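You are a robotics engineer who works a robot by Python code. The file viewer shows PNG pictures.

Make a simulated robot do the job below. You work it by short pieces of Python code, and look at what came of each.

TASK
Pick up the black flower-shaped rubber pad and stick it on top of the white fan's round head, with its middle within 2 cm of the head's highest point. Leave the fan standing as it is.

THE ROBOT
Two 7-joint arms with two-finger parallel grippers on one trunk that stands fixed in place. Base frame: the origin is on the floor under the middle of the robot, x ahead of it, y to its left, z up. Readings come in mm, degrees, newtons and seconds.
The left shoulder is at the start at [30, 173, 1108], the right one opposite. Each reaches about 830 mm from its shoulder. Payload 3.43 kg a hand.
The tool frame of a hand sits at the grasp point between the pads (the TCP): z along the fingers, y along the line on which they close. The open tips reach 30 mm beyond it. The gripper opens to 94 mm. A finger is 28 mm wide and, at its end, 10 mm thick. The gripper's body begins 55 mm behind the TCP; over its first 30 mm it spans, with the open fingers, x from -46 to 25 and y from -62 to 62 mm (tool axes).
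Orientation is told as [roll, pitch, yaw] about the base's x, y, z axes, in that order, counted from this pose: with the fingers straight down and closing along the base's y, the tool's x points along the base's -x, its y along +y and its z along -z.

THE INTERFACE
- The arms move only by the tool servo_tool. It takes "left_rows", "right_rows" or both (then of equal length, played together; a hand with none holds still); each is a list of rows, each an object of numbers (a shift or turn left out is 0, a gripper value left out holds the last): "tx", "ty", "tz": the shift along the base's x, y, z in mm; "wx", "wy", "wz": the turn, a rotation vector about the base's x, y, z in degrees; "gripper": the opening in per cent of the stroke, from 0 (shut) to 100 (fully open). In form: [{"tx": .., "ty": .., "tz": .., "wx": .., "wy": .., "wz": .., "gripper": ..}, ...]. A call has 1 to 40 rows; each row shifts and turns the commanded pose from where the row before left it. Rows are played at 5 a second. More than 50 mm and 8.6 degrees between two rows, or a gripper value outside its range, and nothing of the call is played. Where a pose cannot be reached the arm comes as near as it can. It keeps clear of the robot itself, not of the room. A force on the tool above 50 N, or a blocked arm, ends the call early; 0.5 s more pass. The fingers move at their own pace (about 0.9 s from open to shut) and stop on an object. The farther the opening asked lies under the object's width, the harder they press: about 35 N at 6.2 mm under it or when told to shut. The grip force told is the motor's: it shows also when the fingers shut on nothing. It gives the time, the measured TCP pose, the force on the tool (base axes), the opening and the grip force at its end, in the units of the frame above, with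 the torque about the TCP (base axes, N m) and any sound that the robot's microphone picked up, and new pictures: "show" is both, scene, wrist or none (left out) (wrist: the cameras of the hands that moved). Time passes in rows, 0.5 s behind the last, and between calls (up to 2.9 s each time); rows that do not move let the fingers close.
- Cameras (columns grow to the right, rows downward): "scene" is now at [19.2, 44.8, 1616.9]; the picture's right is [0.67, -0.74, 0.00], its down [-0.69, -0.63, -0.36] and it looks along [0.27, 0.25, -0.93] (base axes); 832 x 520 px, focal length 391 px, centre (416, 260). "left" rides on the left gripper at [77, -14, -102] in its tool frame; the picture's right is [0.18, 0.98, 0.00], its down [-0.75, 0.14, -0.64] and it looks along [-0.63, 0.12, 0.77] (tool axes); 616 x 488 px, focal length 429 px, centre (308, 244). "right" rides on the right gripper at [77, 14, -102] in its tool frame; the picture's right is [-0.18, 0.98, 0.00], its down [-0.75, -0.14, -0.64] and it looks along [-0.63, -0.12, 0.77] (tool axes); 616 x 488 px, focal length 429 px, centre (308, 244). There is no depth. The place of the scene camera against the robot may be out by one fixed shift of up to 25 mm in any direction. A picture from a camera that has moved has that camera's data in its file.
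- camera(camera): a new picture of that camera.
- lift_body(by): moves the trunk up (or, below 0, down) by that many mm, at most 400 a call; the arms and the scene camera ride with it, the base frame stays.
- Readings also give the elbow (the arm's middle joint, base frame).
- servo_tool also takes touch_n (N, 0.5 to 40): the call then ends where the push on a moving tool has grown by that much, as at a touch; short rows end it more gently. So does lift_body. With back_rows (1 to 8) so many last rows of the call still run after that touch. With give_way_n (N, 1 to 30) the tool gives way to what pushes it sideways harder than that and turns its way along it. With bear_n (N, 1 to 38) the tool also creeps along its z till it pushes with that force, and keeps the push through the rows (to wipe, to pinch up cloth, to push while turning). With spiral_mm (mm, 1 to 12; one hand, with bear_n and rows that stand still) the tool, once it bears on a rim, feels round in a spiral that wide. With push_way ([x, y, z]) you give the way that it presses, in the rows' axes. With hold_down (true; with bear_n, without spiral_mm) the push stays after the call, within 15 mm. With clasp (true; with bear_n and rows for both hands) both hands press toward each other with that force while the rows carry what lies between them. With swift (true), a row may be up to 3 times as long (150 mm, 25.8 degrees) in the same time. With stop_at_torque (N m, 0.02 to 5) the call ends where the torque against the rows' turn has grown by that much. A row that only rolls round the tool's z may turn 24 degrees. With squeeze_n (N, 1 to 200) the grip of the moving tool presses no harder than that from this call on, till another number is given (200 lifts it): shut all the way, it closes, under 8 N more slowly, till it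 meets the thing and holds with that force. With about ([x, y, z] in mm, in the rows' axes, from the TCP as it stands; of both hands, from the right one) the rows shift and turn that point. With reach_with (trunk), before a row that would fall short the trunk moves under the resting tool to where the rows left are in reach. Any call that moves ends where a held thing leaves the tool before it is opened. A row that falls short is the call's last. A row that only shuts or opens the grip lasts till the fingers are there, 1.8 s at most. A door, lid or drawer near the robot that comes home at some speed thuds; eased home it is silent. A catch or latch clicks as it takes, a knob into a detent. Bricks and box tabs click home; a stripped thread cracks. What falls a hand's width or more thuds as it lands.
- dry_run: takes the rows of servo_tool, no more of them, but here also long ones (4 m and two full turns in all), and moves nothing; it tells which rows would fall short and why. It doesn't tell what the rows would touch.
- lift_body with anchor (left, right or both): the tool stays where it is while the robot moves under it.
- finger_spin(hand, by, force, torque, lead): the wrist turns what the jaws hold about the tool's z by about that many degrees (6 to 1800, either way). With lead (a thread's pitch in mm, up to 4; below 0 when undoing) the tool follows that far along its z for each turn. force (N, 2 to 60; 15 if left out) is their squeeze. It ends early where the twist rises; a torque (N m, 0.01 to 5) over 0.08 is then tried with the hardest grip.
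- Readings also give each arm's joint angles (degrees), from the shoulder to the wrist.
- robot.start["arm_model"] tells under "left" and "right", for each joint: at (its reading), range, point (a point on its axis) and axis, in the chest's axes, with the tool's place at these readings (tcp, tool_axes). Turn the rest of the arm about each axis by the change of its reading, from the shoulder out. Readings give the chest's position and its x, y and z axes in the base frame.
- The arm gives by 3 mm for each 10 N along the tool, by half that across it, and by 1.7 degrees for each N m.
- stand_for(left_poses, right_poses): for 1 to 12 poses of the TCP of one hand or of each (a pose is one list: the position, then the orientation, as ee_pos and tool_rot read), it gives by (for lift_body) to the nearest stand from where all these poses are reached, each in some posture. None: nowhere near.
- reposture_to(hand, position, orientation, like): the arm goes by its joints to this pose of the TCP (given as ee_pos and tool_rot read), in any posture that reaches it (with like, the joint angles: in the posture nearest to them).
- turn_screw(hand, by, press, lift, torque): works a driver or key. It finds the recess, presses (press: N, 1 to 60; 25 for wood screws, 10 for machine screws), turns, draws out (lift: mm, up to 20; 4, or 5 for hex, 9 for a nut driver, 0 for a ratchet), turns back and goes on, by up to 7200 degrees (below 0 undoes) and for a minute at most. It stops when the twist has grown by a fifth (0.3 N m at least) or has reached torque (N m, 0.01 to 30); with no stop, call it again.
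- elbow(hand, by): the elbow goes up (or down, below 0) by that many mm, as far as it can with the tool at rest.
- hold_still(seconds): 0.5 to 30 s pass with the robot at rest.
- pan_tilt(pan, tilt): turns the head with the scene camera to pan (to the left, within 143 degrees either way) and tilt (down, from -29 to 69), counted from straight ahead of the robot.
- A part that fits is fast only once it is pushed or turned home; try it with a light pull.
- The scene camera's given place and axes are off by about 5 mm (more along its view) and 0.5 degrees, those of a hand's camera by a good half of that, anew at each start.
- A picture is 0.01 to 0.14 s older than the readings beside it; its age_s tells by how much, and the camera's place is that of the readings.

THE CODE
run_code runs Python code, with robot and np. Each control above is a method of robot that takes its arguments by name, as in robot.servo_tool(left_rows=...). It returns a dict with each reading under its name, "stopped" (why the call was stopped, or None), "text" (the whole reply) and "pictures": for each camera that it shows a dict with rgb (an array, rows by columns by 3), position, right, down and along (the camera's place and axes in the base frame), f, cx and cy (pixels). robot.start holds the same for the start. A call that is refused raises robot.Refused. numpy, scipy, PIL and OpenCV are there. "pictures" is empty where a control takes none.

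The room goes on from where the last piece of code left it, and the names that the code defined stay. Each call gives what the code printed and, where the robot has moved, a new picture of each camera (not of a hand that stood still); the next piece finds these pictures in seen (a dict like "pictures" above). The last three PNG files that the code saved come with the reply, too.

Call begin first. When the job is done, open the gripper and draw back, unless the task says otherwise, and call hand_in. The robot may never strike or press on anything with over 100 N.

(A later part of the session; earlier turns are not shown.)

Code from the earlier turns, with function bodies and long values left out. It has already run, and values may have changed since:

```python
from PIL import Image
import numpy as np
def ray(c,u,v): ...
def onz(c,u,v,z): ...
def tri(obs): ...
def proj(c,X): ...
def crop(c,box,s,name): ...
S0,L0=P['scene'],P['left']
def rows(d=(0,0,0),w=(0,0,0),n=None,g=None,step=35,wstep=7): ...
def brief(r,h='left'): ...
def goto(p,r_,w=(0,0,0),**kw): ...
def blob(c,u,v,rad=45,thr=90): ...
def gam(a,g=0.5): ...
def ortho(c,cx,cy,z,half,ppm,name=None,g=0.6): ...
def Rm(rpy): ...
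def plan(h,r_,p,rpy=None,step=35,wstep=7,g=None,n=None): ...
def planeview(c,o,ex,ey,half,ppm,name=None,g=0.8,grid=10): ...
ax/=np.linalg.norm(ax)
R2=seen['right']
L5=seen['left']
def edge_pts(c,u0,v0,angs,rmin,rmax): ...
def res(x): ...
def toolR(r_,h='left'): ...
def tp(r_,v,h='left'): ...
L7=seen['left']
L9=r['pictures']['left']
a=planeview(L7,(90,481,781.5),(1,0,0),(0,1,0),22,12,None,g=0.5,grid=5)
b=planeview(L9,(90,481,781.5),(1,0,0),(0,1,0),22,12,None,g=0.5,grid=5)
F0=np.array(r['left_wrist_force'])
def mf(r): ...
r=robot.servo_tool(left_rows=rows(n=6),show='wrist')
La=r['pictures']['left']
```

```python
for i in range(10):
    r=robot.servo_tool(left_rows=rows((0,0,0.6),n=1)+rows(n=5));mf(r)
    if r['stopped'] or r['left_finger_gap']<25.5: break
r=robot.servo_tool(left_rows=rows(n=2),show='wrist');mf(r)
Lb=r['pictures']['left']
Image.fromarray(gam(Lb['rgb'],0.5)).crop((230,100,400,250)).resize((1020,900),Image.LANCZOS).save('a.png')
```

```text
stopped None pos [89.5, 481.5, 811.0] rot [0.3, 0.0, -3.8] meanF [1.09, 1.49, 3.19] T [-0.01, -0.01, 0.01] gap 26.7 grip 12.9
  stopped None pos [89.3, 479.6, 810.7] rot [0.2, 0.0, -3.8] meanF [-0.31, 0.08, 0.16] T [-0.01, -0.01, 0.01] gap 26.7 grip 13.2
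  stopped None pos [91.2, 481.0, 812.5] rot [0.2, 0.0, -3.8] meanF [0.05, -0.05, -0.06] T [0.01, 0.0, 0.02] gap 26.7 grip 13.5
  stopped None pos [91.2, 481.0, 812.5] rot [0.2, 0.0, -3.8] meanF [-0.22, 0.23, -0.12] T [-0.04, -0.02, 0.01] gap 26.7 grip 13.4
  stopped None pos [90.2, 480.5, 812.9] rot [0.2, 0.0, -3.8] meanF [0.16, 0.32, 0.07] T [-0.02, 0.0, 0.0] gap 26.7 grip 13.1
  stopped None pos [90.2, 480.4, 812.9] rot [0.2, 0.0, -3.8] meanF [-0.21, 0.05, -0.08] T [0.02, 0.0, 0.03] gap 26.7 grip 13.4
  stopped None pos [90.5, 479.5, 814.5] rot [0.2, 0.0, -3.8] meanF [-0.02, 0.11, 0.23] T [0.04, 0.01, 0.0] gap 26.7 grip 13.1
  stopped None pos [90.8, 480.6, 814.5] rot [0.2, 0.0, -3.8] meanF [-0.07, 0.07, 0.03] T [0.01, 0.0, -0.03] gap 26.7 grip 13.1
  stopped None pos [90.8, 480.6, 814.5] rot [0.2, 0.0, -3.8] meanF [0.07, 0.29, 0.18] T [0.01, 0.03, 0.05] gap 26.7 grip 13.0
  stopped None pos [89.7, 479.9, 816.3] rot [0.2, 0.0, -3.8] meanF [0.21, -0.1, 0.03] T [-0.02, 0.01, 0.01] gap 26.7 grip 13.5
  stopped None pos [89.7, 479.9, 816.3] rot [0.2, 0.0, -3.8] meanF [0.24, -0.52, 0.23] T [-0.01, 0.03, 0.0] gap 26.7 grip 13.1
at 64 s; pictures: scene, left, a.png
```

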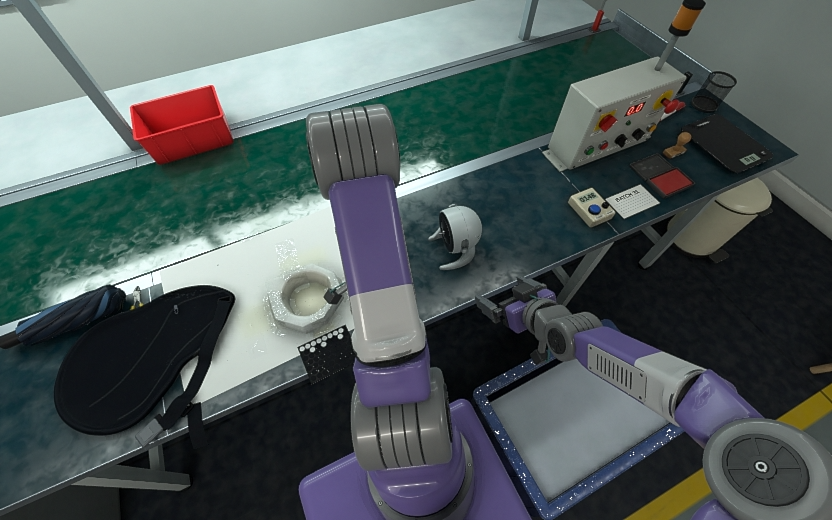

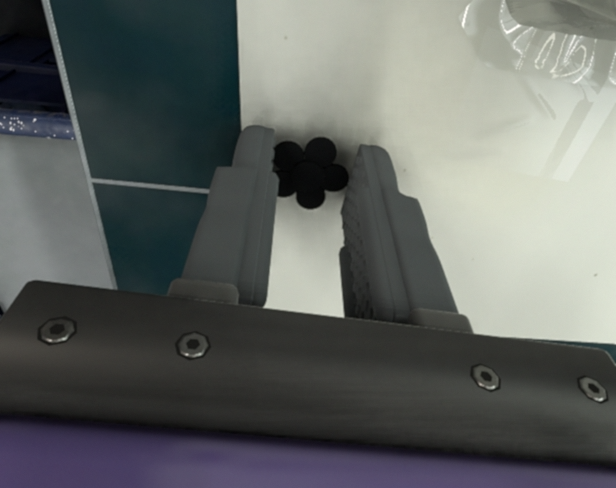

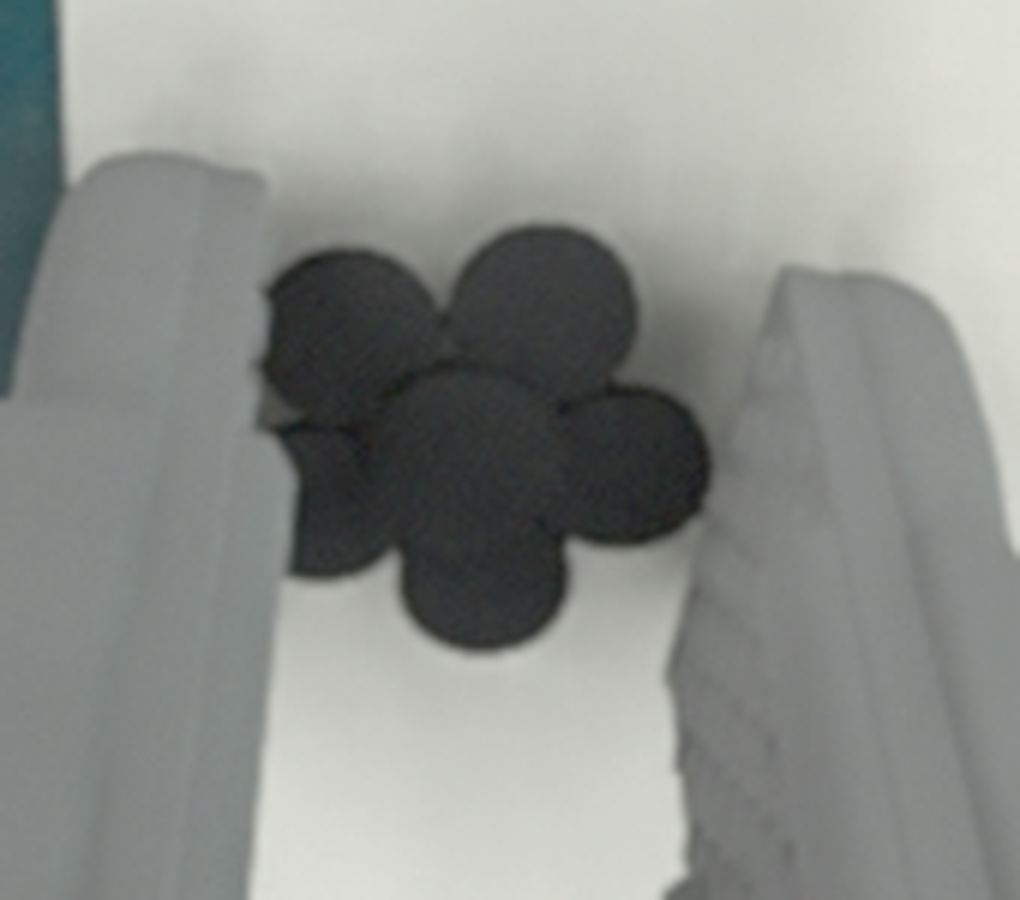

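```python
def pad_in_tool(c,r_,u,v,zt=28.5):
    p,d=ray(c,u,v);Rt=toolR(r_);pt=Rt.T@(p-np.array(r_['left_ee_pos']));dt=Rt.T@d
    return pt+dt*(zt-pt[2])/dt[2]
print('pad in tool',pad_in_tool(Lb,r,308,175))
r=robot.servo_tool(left_rows=rows((0,0,10),n=3)+rows((0,0,150),n=12)+rows(n=2));mf(r)
if not r['stopped']:
    r=robot.servo_tool(left_rows=plan('left',r,(333,548.5,976),(0,0,-8),step=13)+rows(n=3));mf(r)
    R3=robot.camera(camera='right')['pictures']['right']
    planeview(R3,(334,548,920),ax,(0,0,1),60,7.5,'a.png');
```

```text
pad in tool [ 0.9  0.5 28.5]
  stopped None pos [91.9, 481.0, 976.2] rot [0.2, 0.0, -3.8] meanF [-0.25, -0.43, 0.16] T [0.01, 0.03, -0.01] gap 26.7 grip 13.9
  stopped None pos [332.6, 549.3, 976.1] rot [-0.3, -0.1, -7.8] meanF [-0.04, 0.29, -0.11] T [0.02, 0.0, 0.03] gap 26.7 grip 12.8
at 72 s; pictures: scene, left, a.png
```

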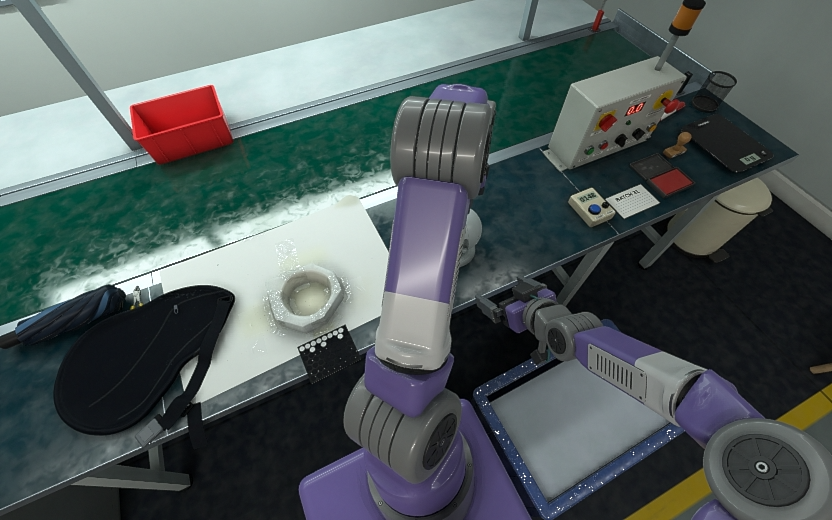

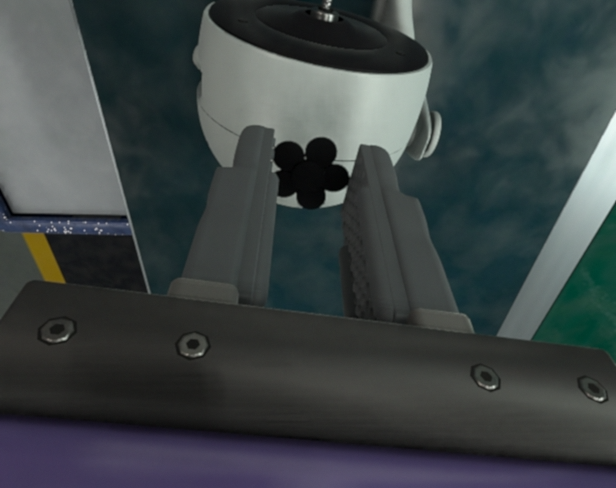

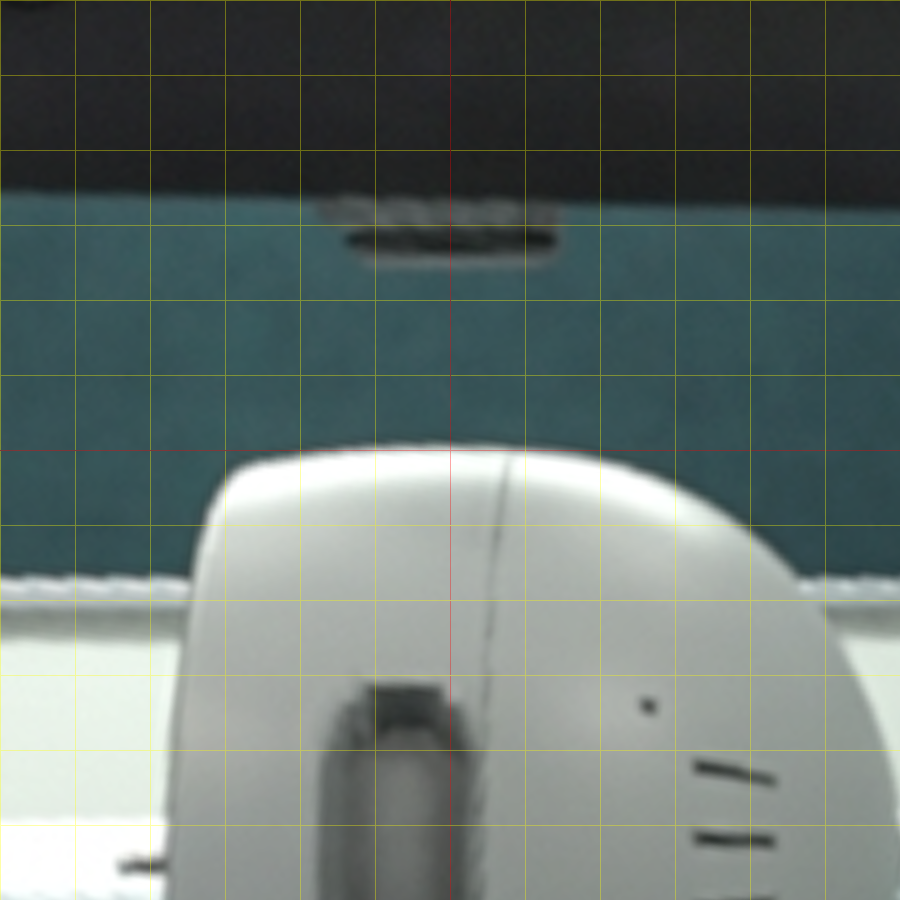

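```python
Lc=seen['left']
r=robot.servo_tool(left_rows=rows((1.0,-1.0,-19),n=5)+rows(n=4),show='wrist');mf(r)
Ld=r['pictures']['left']
r=robot.servo_tool(left_rows=rows((0,0,-11),n=22),touch_n=2.5);mf(r)
r=robot.servo_tool(left_rows=rows(n=5),show='wrist');mf(r)
Le=r['pictures']['left']
R4=robot.camera(camera='right')['pictures']['right']
planeview(R4,(334,548,920),ax,(0,0,1),60,7.5,'a.png');
planeview(Le,(334,548,921),(1,0,0),(0,1,0),60,7.5,'b.png');
```

```text
stopped None pos [332.8, 548.3, 957.5] rot [-0.3, -0.1, -7.8] meanF [0.02, 0.01, -0.22] T [0.04, 0.01, -0.01] gap 26.7 grip 14.1
  stopped stopped in row 22 (left hand): the force on the tool changed by as much as was asked; the commanded pose now lies on the row's line, as far along as the tool got pos [333.2, 549.0, 947.2] rot [-0.2, -0.1, -7.8] meanF None T [-0.01, -0.03, 0.02] gap 27.2 grip 14.1
  stopped None pos [333.2, 549.0, 947.2] rot [-0.3, -0.1, -7.8] meanF [0.18, 0.32, 0.3] T [0.0, -0.01, 0.0] gap 27.2 grip 13.7
at 80 s; pictures: scene, left, a.png, b.png
```

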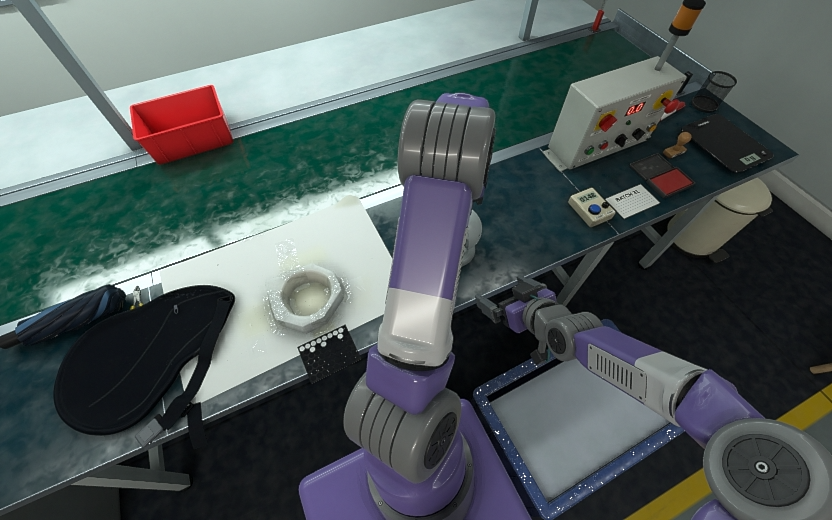

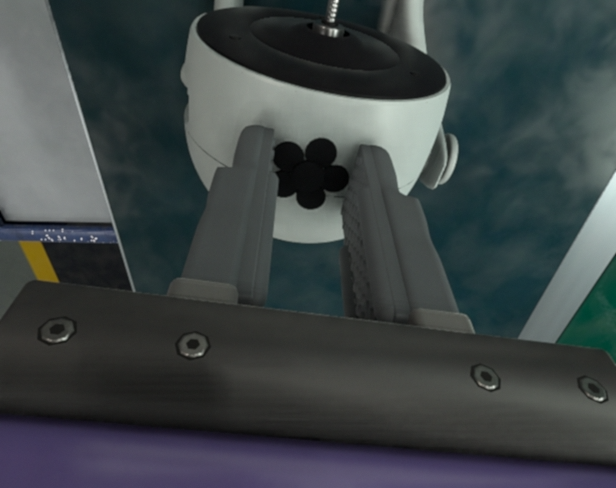

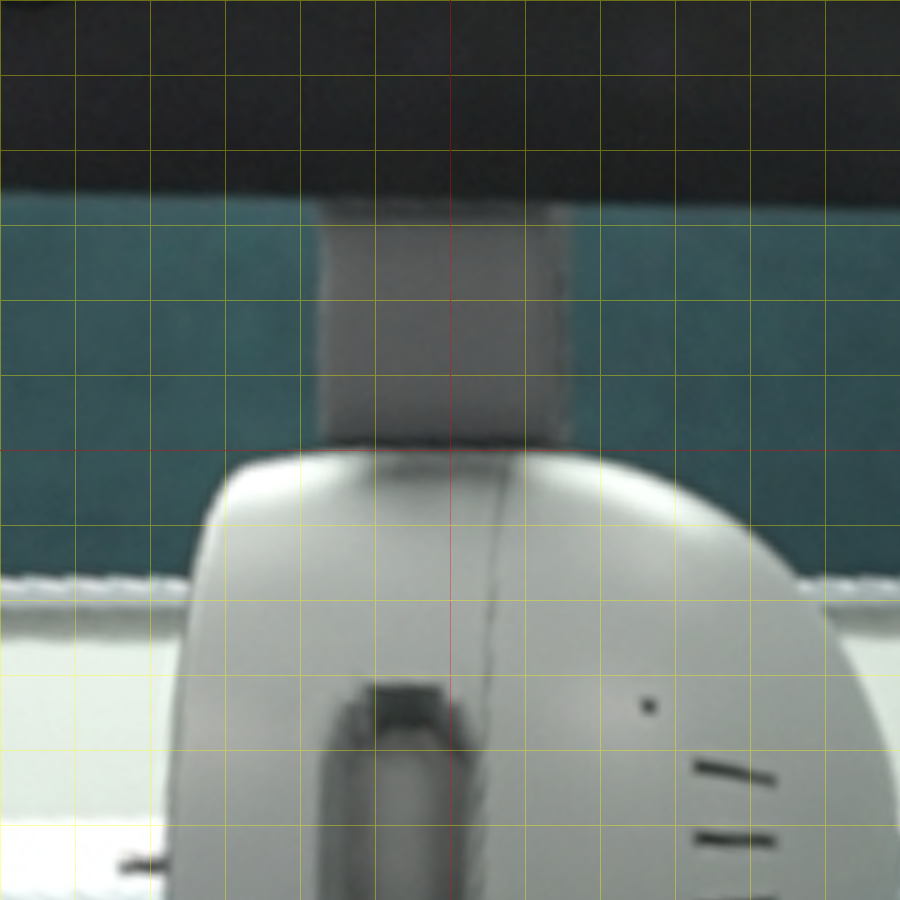

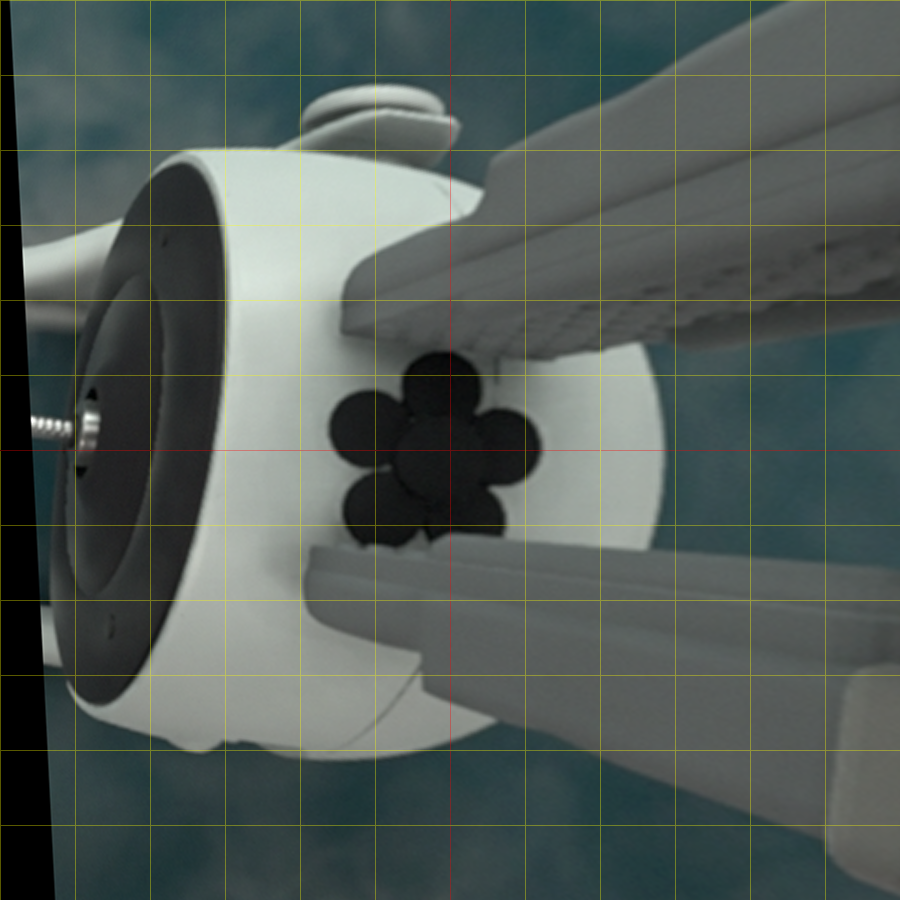

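```python
down=0
for i in range(6):
    r=robot.servo_tool(left_rows=rows((0,0,-0.5),n=1)+rows(n=5));mf(r);down+=.5
    if r['stopped'] or r['left_mean force'][2]>3.5: break
r=robot.hold_still(seconds=2);mf(r)
Lf=robot.camera(camera='left')['pictures']['left']
R5=robot.camera(camera='right')['pictures']['right']
planeview(R5,(334,548,920),ax,(0,0,1),60,7.5,'a.png');
planeview(Lf,(334,548,921),(1,0,0),(0,1,0),60,7.5,'b.png');
```

```text
stopped None pos [333.2, 549.0, 947.2] rot [-0.3, -0.1, -7.8] meanF [-0.21, 0.11, 0.17] T [-0.01, -0.03, -0.01] gap 27.2 grip 13.5
  stopped None pos [333.2, 549.0, 947.2] rot [-0.3, -0.1, -7.8] meanF [-0.06, 0.2, 0.04] T [-0.01, -0.04, -0.02] gap 27.2 grip 13.5
  stopped None pos [333.2, 549.0, 947.2] rot [-0.2, -0.1, -7.8] meanF [0.08, 0.17, 2.57] T [-0.02, 0.03, -0.04] gap 27.2 grip 13.8
  stopped None pos [333.2, 549.0, 947.2] rot [-0.2, -0.1, -7.8] meanF [-0.13, 0.15, 2.42] T [-0.02, 0.01, 0.01] gap 27.2 grip 14.0
  stopped None pos [333.1, 549.0, 947.2] rot [-0.2, -0.1, -7.9] meanF [-0.4, -0.01, 4.68] T [-0.01, 0.04, -0.02] gap 27.2 grip 14.3
  stopped None pos [333.1, 549.0, 947.2] rot [-0.2, -0.1, -7.9] meanF [-0.11, 0.02, 4.47] T [-0.02, 0.01, 0.01] gap 27.2 grip 14.1
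at 89 s; pictures: scene, a.png, b.png
```

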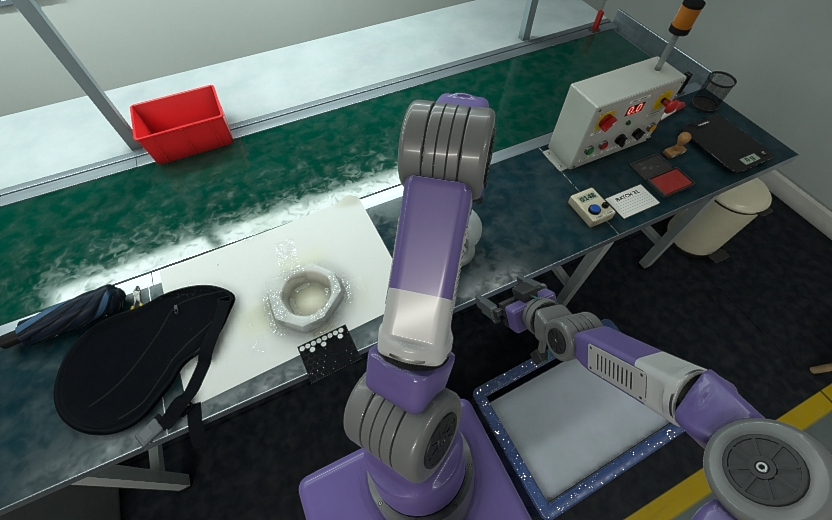

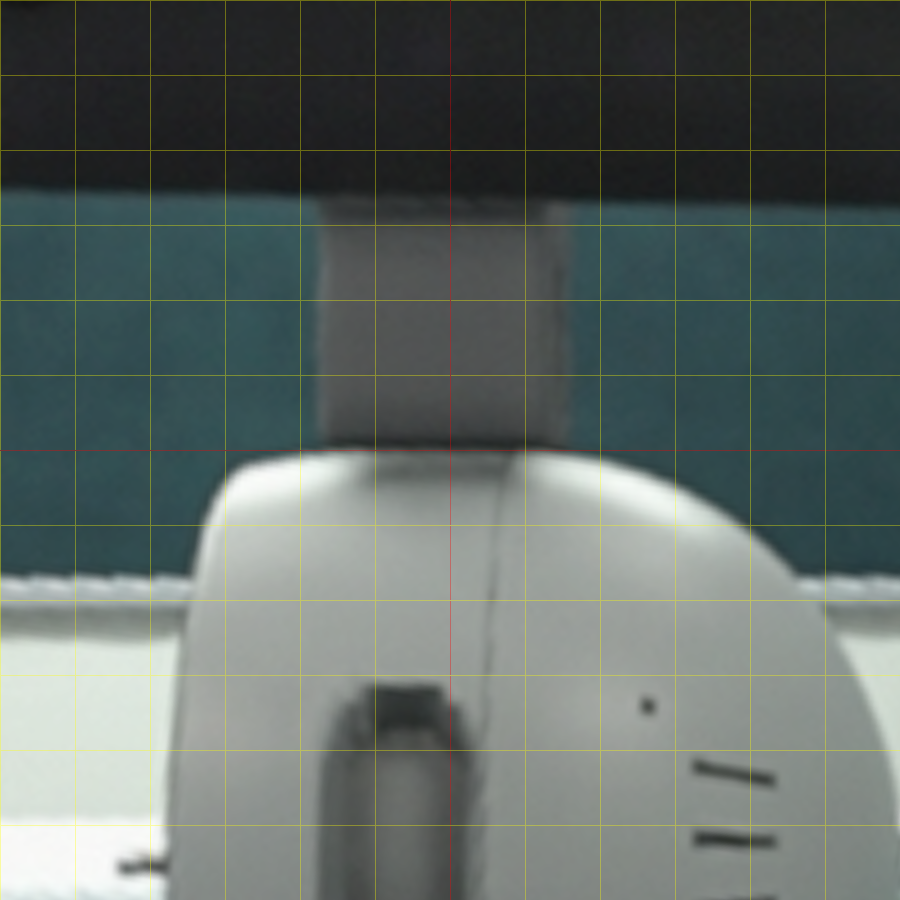

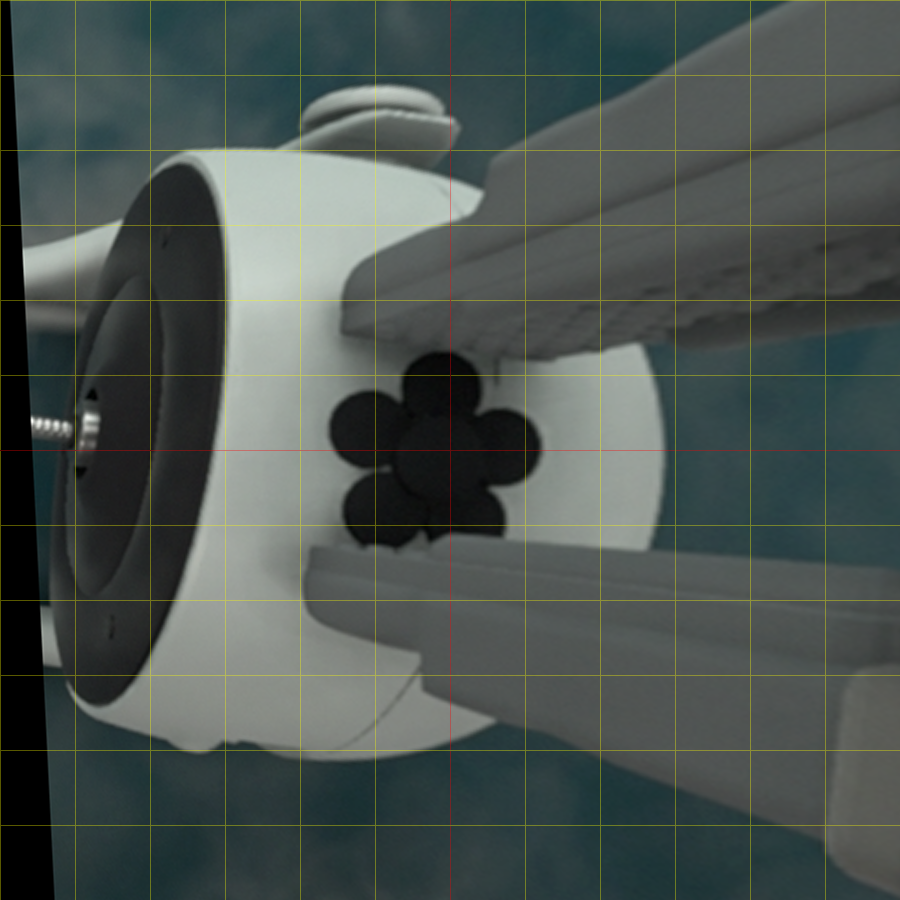

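```python
r=robot.servo_tool(left_rows=rows((0,0,1.0),n=1)+rows(n=4));mf(r)
r=robot.servo_tool(left_rows=rows(n=2,g=34)+rows(n=4,g=44));mf(r)
r=robot.servo_tool(left_rows=rows((0,0,20),n=5)+rows(n=3),show='wrist');mf(r)
Lg=r['pictures']['left']
R6=robot.camera(camera='right')['pictures']['right']
planeview(R6,(334,548,920),ax,(0,0,1),60,7.5,'a.png');
planeview(Lg,(334,548,919.5),(1,0,0),(0,1,0),60,7.5,'b.png');
```

```text
stopped None pos [333.1, 549.0, 947.2] rot [-0.2, -0.1, -7.9] meanF [0.05, 0.42, 2.73] T [-0.02, -0.02, -0.03] gap 27.2 grip 14.0
  stopped None pos [333.2, 547.0, 946.8] rot [-0.3, -0.1, -7.9] meanF [-0.05, 0.06, 0.63] T [0.01, 0.0, 0.0] gap 41.2 grip 0.1
  stopped None pos [334.2, 547.2, 965.9] rot [-0.2, -0.1, -7.9] meanF [-0.12, 0.32, 0.21] T [0.03, 0.02, 0.0] gap 41.2 grip 0.1
at 93 s; pictures: scene, left, a.png, b.png
```

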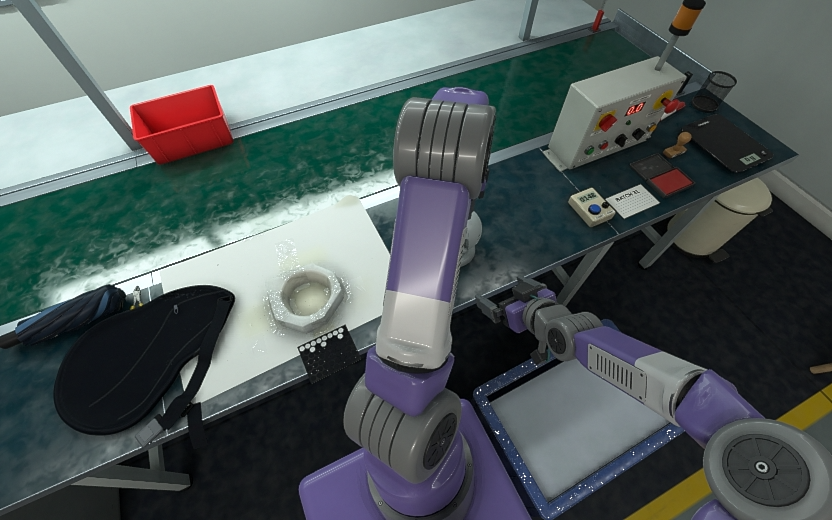

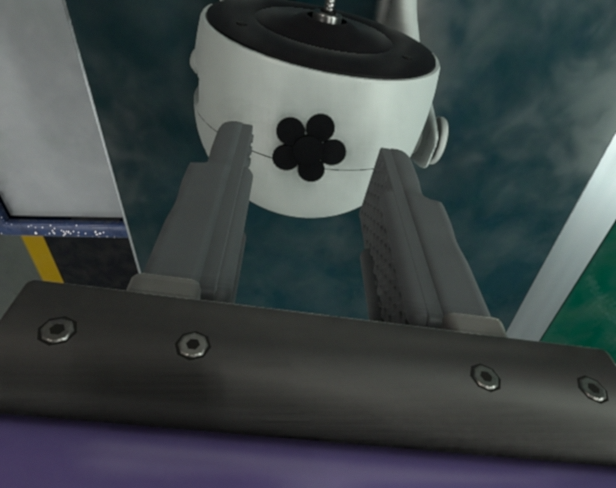

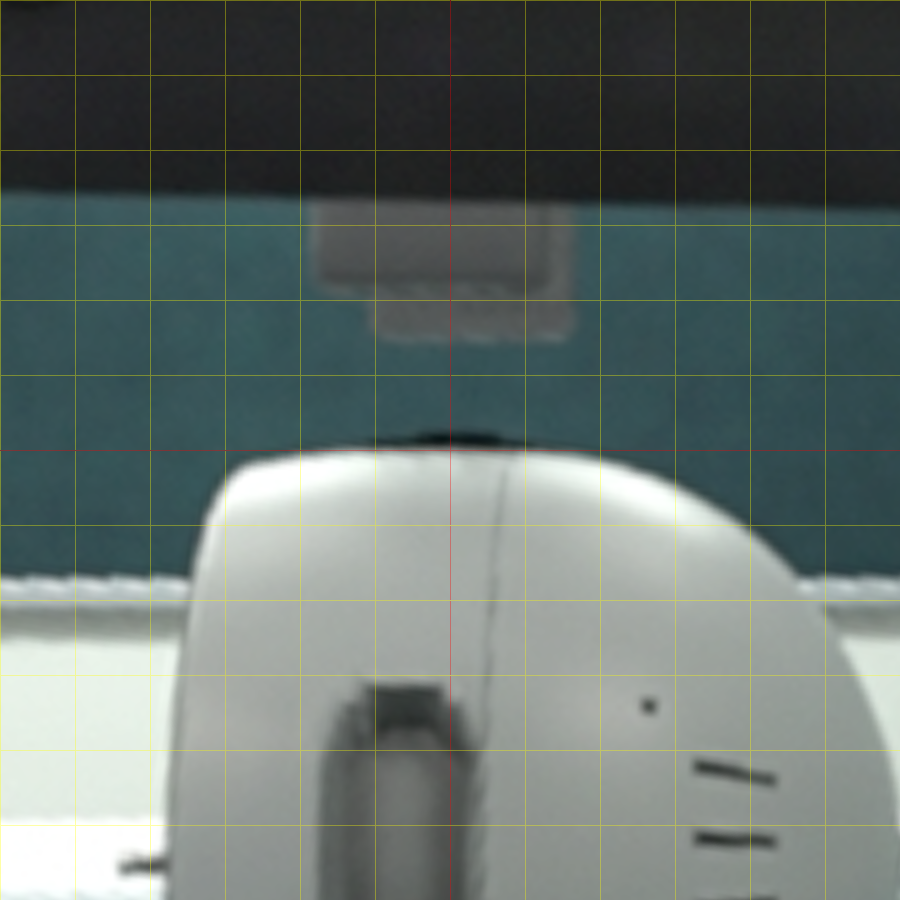

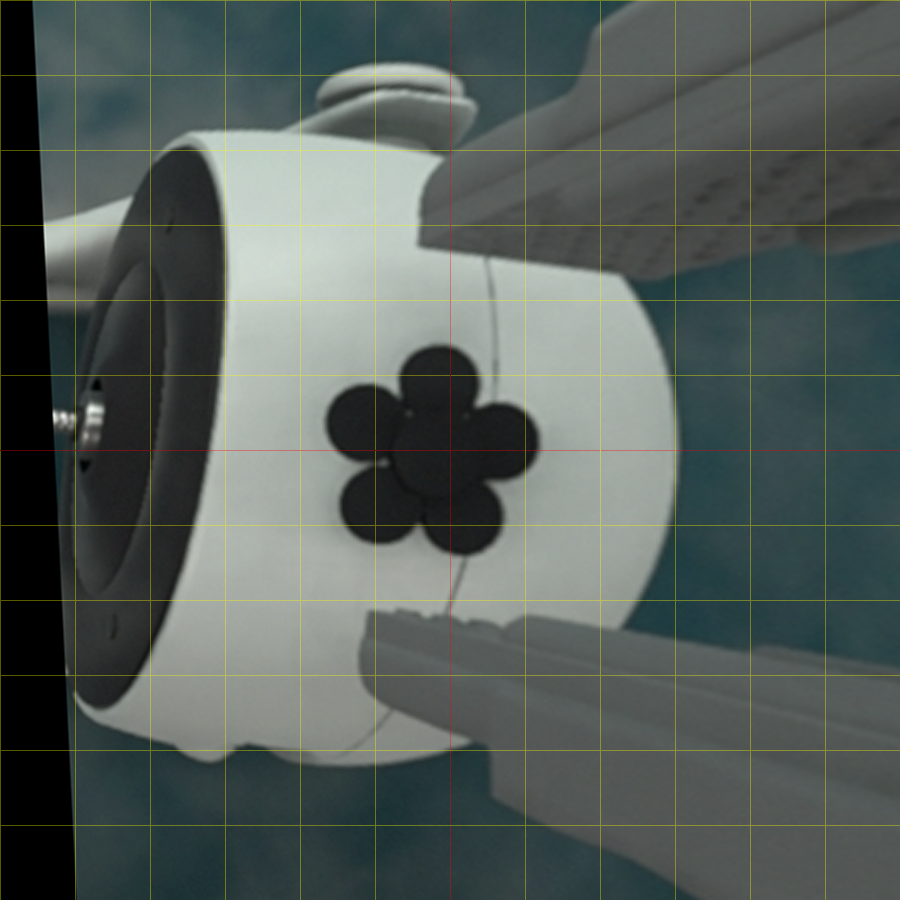

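```python
r=robot.servo_tool(left_rows=rows((0,0.4,0),n=1,g=0)+rows(n=7));mf(r)
r=robot.servo_tool(left_rows=rows((0,0,-11),n=4)+rows(n=3));mf(r)
r=robot.servo_tool(left_rows=rows((0,0,-9),n=18),touch_n=3);mf(r)
for i in range(10):
    r=robot.servo_tool(left_rows=rows((0,0,-0.7),n=1)+rows(n=4));mf(r)
    if r['stopped'] or r['left_mean force'][2]>7.5 or r['left_ee_pos'][2]<945: break
r=robot.hold_still(seconds=3);mf(r)
R7=robot.camera(camera='right')['pictures']['right']
planeview(R7,(334,548,920),ax,(0,0,1),60,7.5,'a.png');
```

```text
stopped None pos [334.2, 547.2, 965.9] rot [-0.2, -0.1, -7.9] meanF [0.05, 0.04, -0.19] T [-0.02, 0.0, 0.03] gap 0.4 grip 0.0
  stopped None pos [333.5, 548.6, 954.1] rot [-0.2, -0.1, -7.9] meanF [-0.08, -0.32, 0.25] T [-0.01, -0.01, -0.01] gap 0.4 grip 0.0
  stopped stopped in row 11 (left hand): the force on the tool changed by as much as was asked; the commanded pose now lies on the row's line, as far along as the tool got pos [333.6, 548.2, 951.4] rot [-0.2, -0.1, -7.9] meanF None T [0.02, 0.02, -0.02] gap 0.4 grip 0.1
  stopped None pos [333.6, 548.2, 951.3] rot [-0.2, -0.1, -7.9] meanF [0.1, -0.06, 2.52] T [0.0, 0.03, -0.05] gap 0.4 grip 0.0
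  stopped None pos [333.6, 548.1, 951.3] rot [-0.2, -0.1, -7.9] meanF [-0.35, 0.13, 4.35] T [0.01, 0.03, -0.03] gap 0.4 grip 0.1
  stopped None pos [333.6, 548.1, 951.3] rot [-0.2, -0.1, -7.9] meanF [-0.25, -0.19, 4.46] T [0.01, 0.02, 0.0] gap 0.4 grip 0.1
  stopped None pos [333.5, 548.0, 951.3] rot [-0.2, -0.1, -7.9] meanF [0.17, -0.26, 6.5] T [0.0, -0.01, -0.03] gap 0.4 grip 0.1
  stopped None pos [333.5, 548.0, 951.3] rot [-0.2, -0.1, -7.9] meanF [-0.08, 0.07, 6.59] T [0.0, 0.05, -0.03] gap 0.4 grip 0.1
  stopped None pos [333.6, 548.0, 951.2] rot [-0.1, -0.4, -7.8] meanF [-0.43, 0.12, 8.64] T [-0.03, 0.01, 0.02] gap 0.4 grip 0.1
  stopped None pos [333.6, 548.0, 951.2] rot [-0.1, -0.4, -7.8] meanF [-0.45, 0.0, 8.55] T [-0.02, 0.03, -0.01] gap 0.4 grip 0.1
at 111 s; pictures: scene, left, a.png
```

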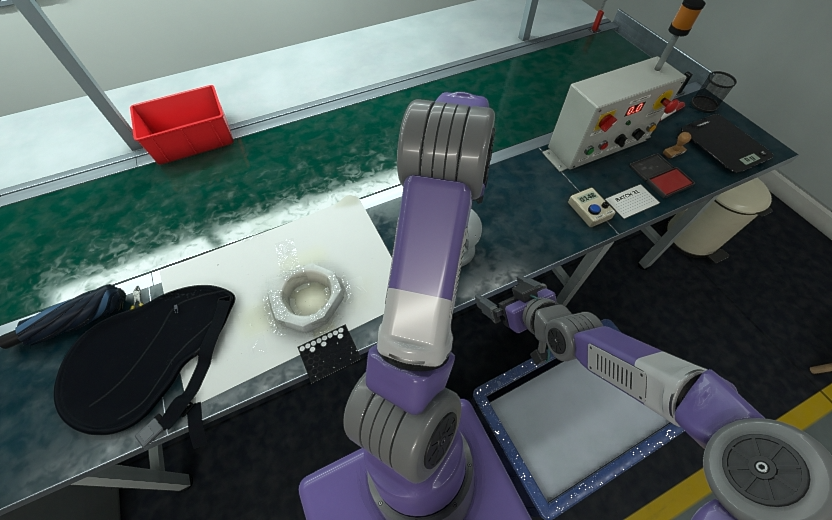

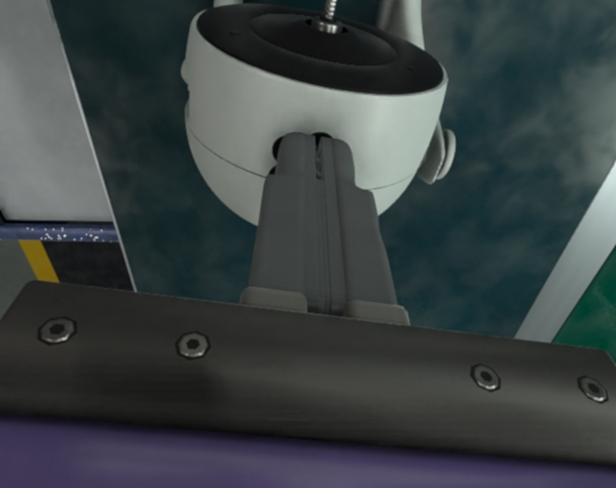

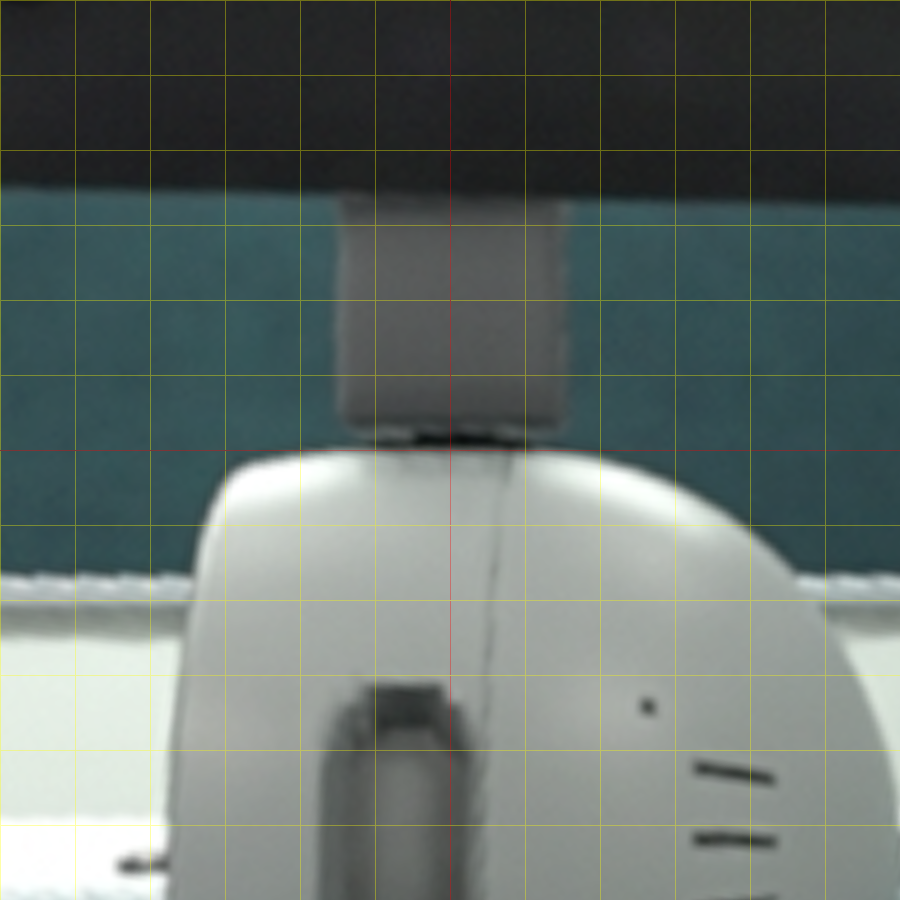

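```python
r=robot.servo_tool(left_rows=rows((0,0,8),n=8)+rows((0,0,30),n=4));mf(r)
r=robot.servo_tool(left_rows=plan('left',r,(329.8,551,1039.4),(0,20.5,0),g=100,step=15)+rows(n=4),show='wrist');mf(r)
Lh=r['pictures']['left']
R8=robot.camera(camera='right')['pictures']['right']
a=planeview(L5,(334,548,920),(1,0,0),(0,1,0),70,4.2);b=planeview(Lh,(334,548,920),(1,0,0),(0,1,0),70,4.2)
Image.fromarray(np.hstack([a,b])).save('a.png')
a=planeview(R2,(334,548,855),ax,(0,0,1),100,3);b=planeview(R8,(334,548,855),ax,(0,0,1),100,3)
Image.fromarray(np.hstack([a,b])).save('b.png')
u,v=proj(Lh,(333,548,920));cb=blob(Lh,u,v,thr=70);print(cb[:2],onz(Lh,*cb[0],920))
```

```text
stopped None pos [332.4, 548.4, 985.5] rot [-0.2, -0.3, -7.8] meanF None T [0.01, 0.02, 0.03] gap 0.4 grip 0.1
  stopped None pos [330.4, 550.8, 1040.5] rot [0.0, 20.9, -0.1] meanF [-0.09, -0.12, 0.09] T [-0.03, 0.02, 0.02] gap 93.9 grip 0.1
(array([287.1, 165.3]), array([ 263,  143,   50,   48, 1552], dtype=int32)) [331.6 545.  920. ]
at 115 s; pictures: scene, left, a.png, b.png
```

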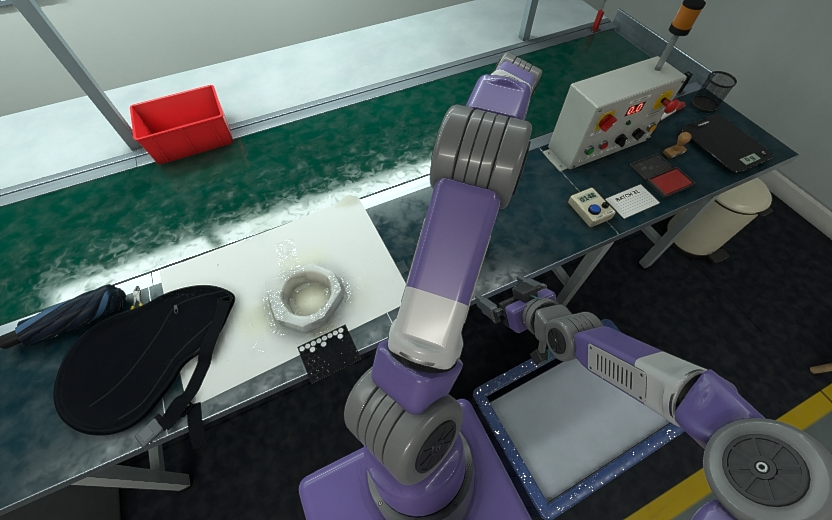

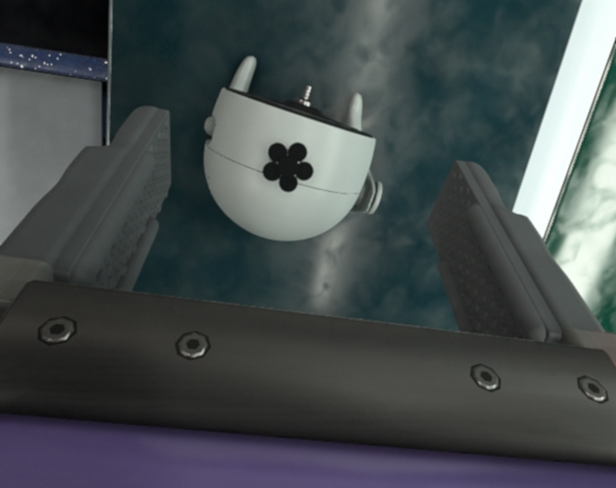

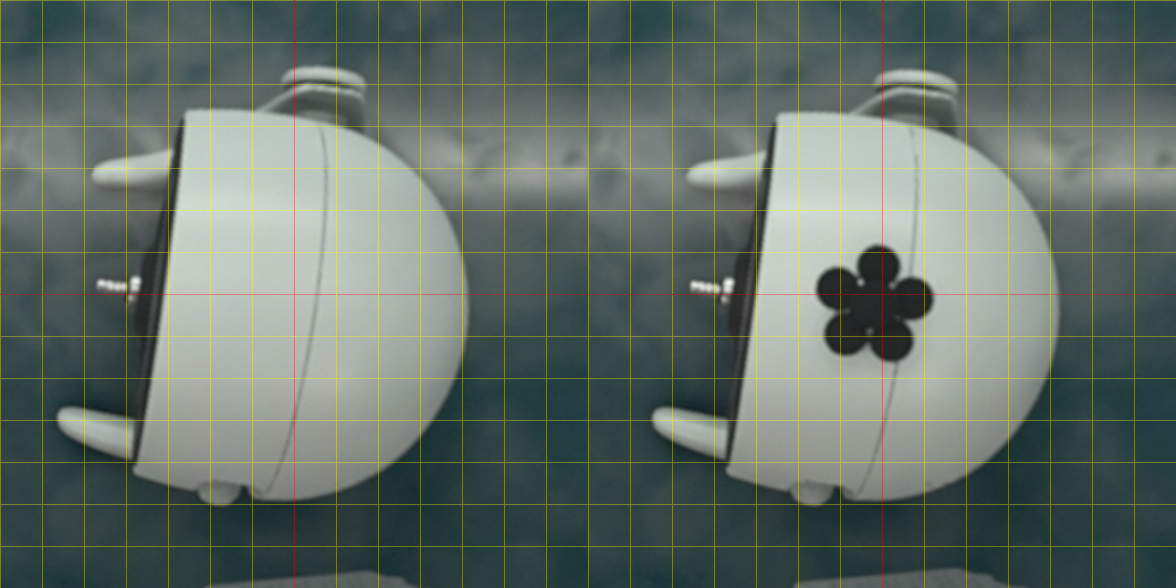

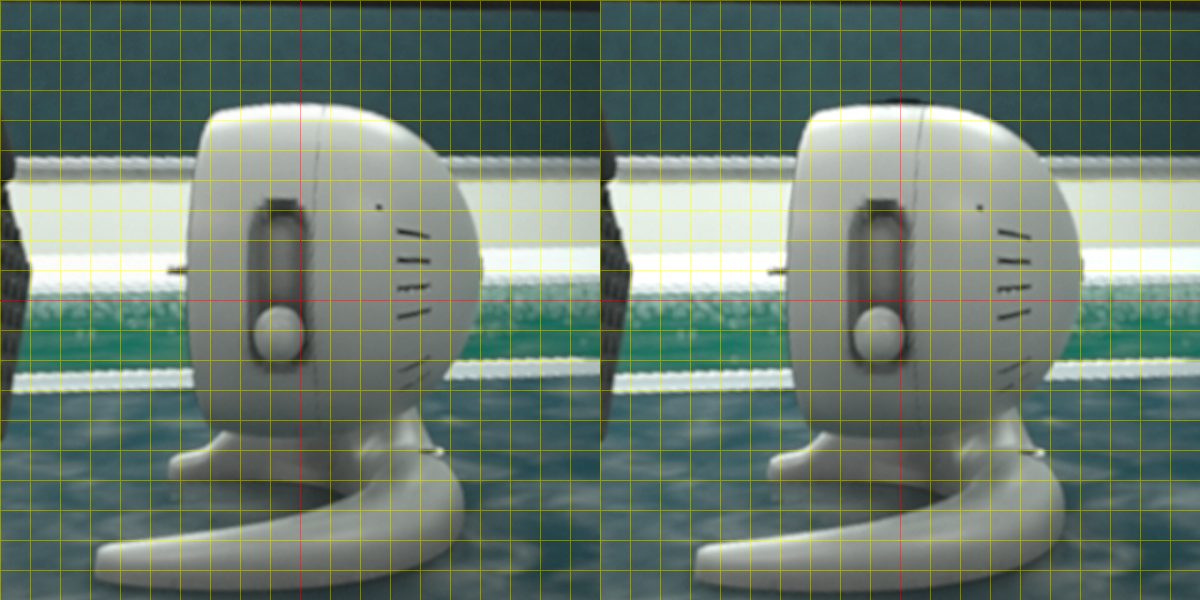

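```python
r=robot.servo_tool(left_rows=plan('left',r,(147,527,1135),(0,0,0),n=15),right_rows=plan('right',r,(428,60,1054),(0,0,0),n=15),squeeze_n=200)
r=robot.hold_still(seconds=4);brief(r);brief(r,'right')
Li=robot.camera(camera='left')['pictures']['left']
Image.fromarray(np.hstack([L0['rgb'],Li['rgb']])).save('a.png')
```

```text
stopped None | t 122.7 pos [147.7, 526.6, 1132.8] rot [0.0, -0.1, -0.4] F [0.2, 0.1, 0.0] T [0.01, 0.02, -0.01] gap 93.9 grip 0.2 q [23.0, -12.6, -34.1, 104.0, -18.7, 69.9, -53.9] elbow [-18.2, 282.5, 1407.3] chest [-0.5, -0.0, 1107.3]
stopped None | t 122.7 pos [429.4, 59.5, 1052.5] rot [0.0, 0.0, -0.1] F [0.6, -0.1, -0.2] T [0.0, 0.0, -0.01] gap 94.2 grip 0.0 q [-43.5, 39.9, -13.5, 91.0, -9.3, 61.1, 37.6] elbow [204.4, -105.5, 1371.3] chest [-0.5, -0.0, 1107.3]
at 123 s; pictures: scene, right, left, a.png
```

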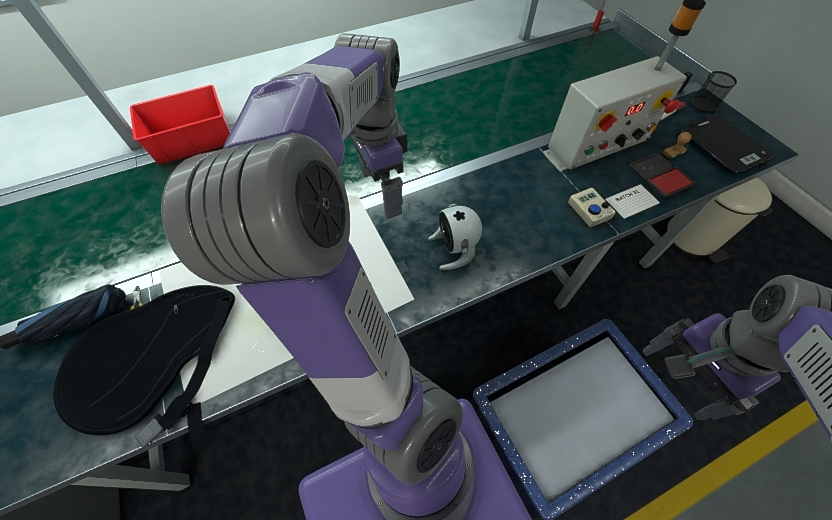

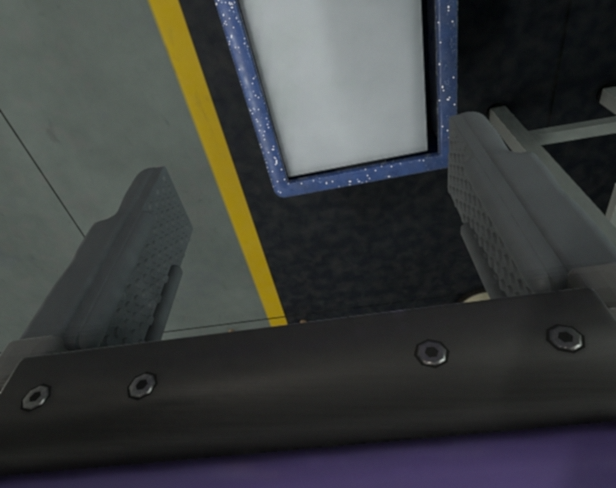

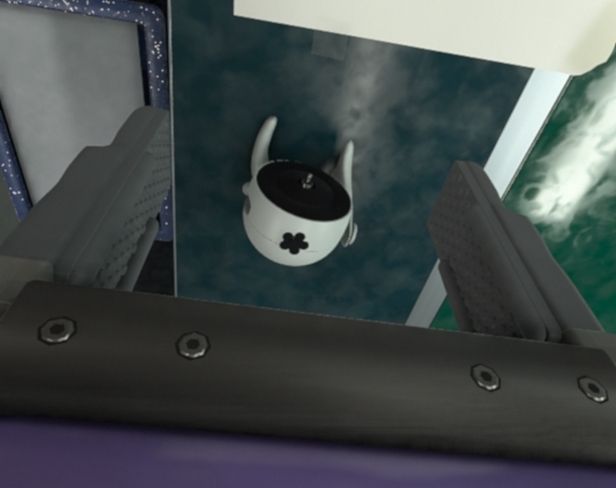

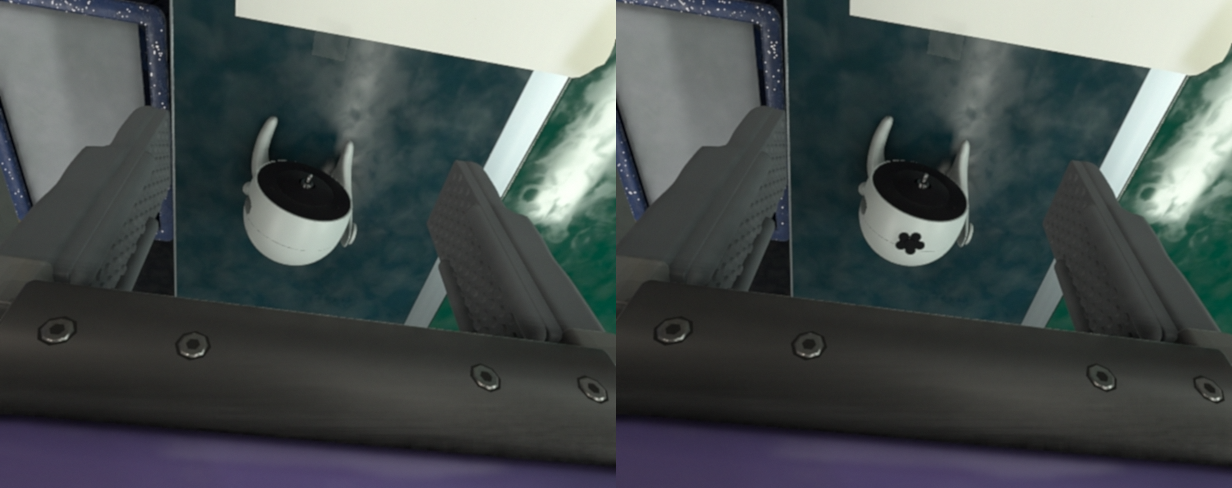

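Request:
hand_in()

```text
Handed in.
```

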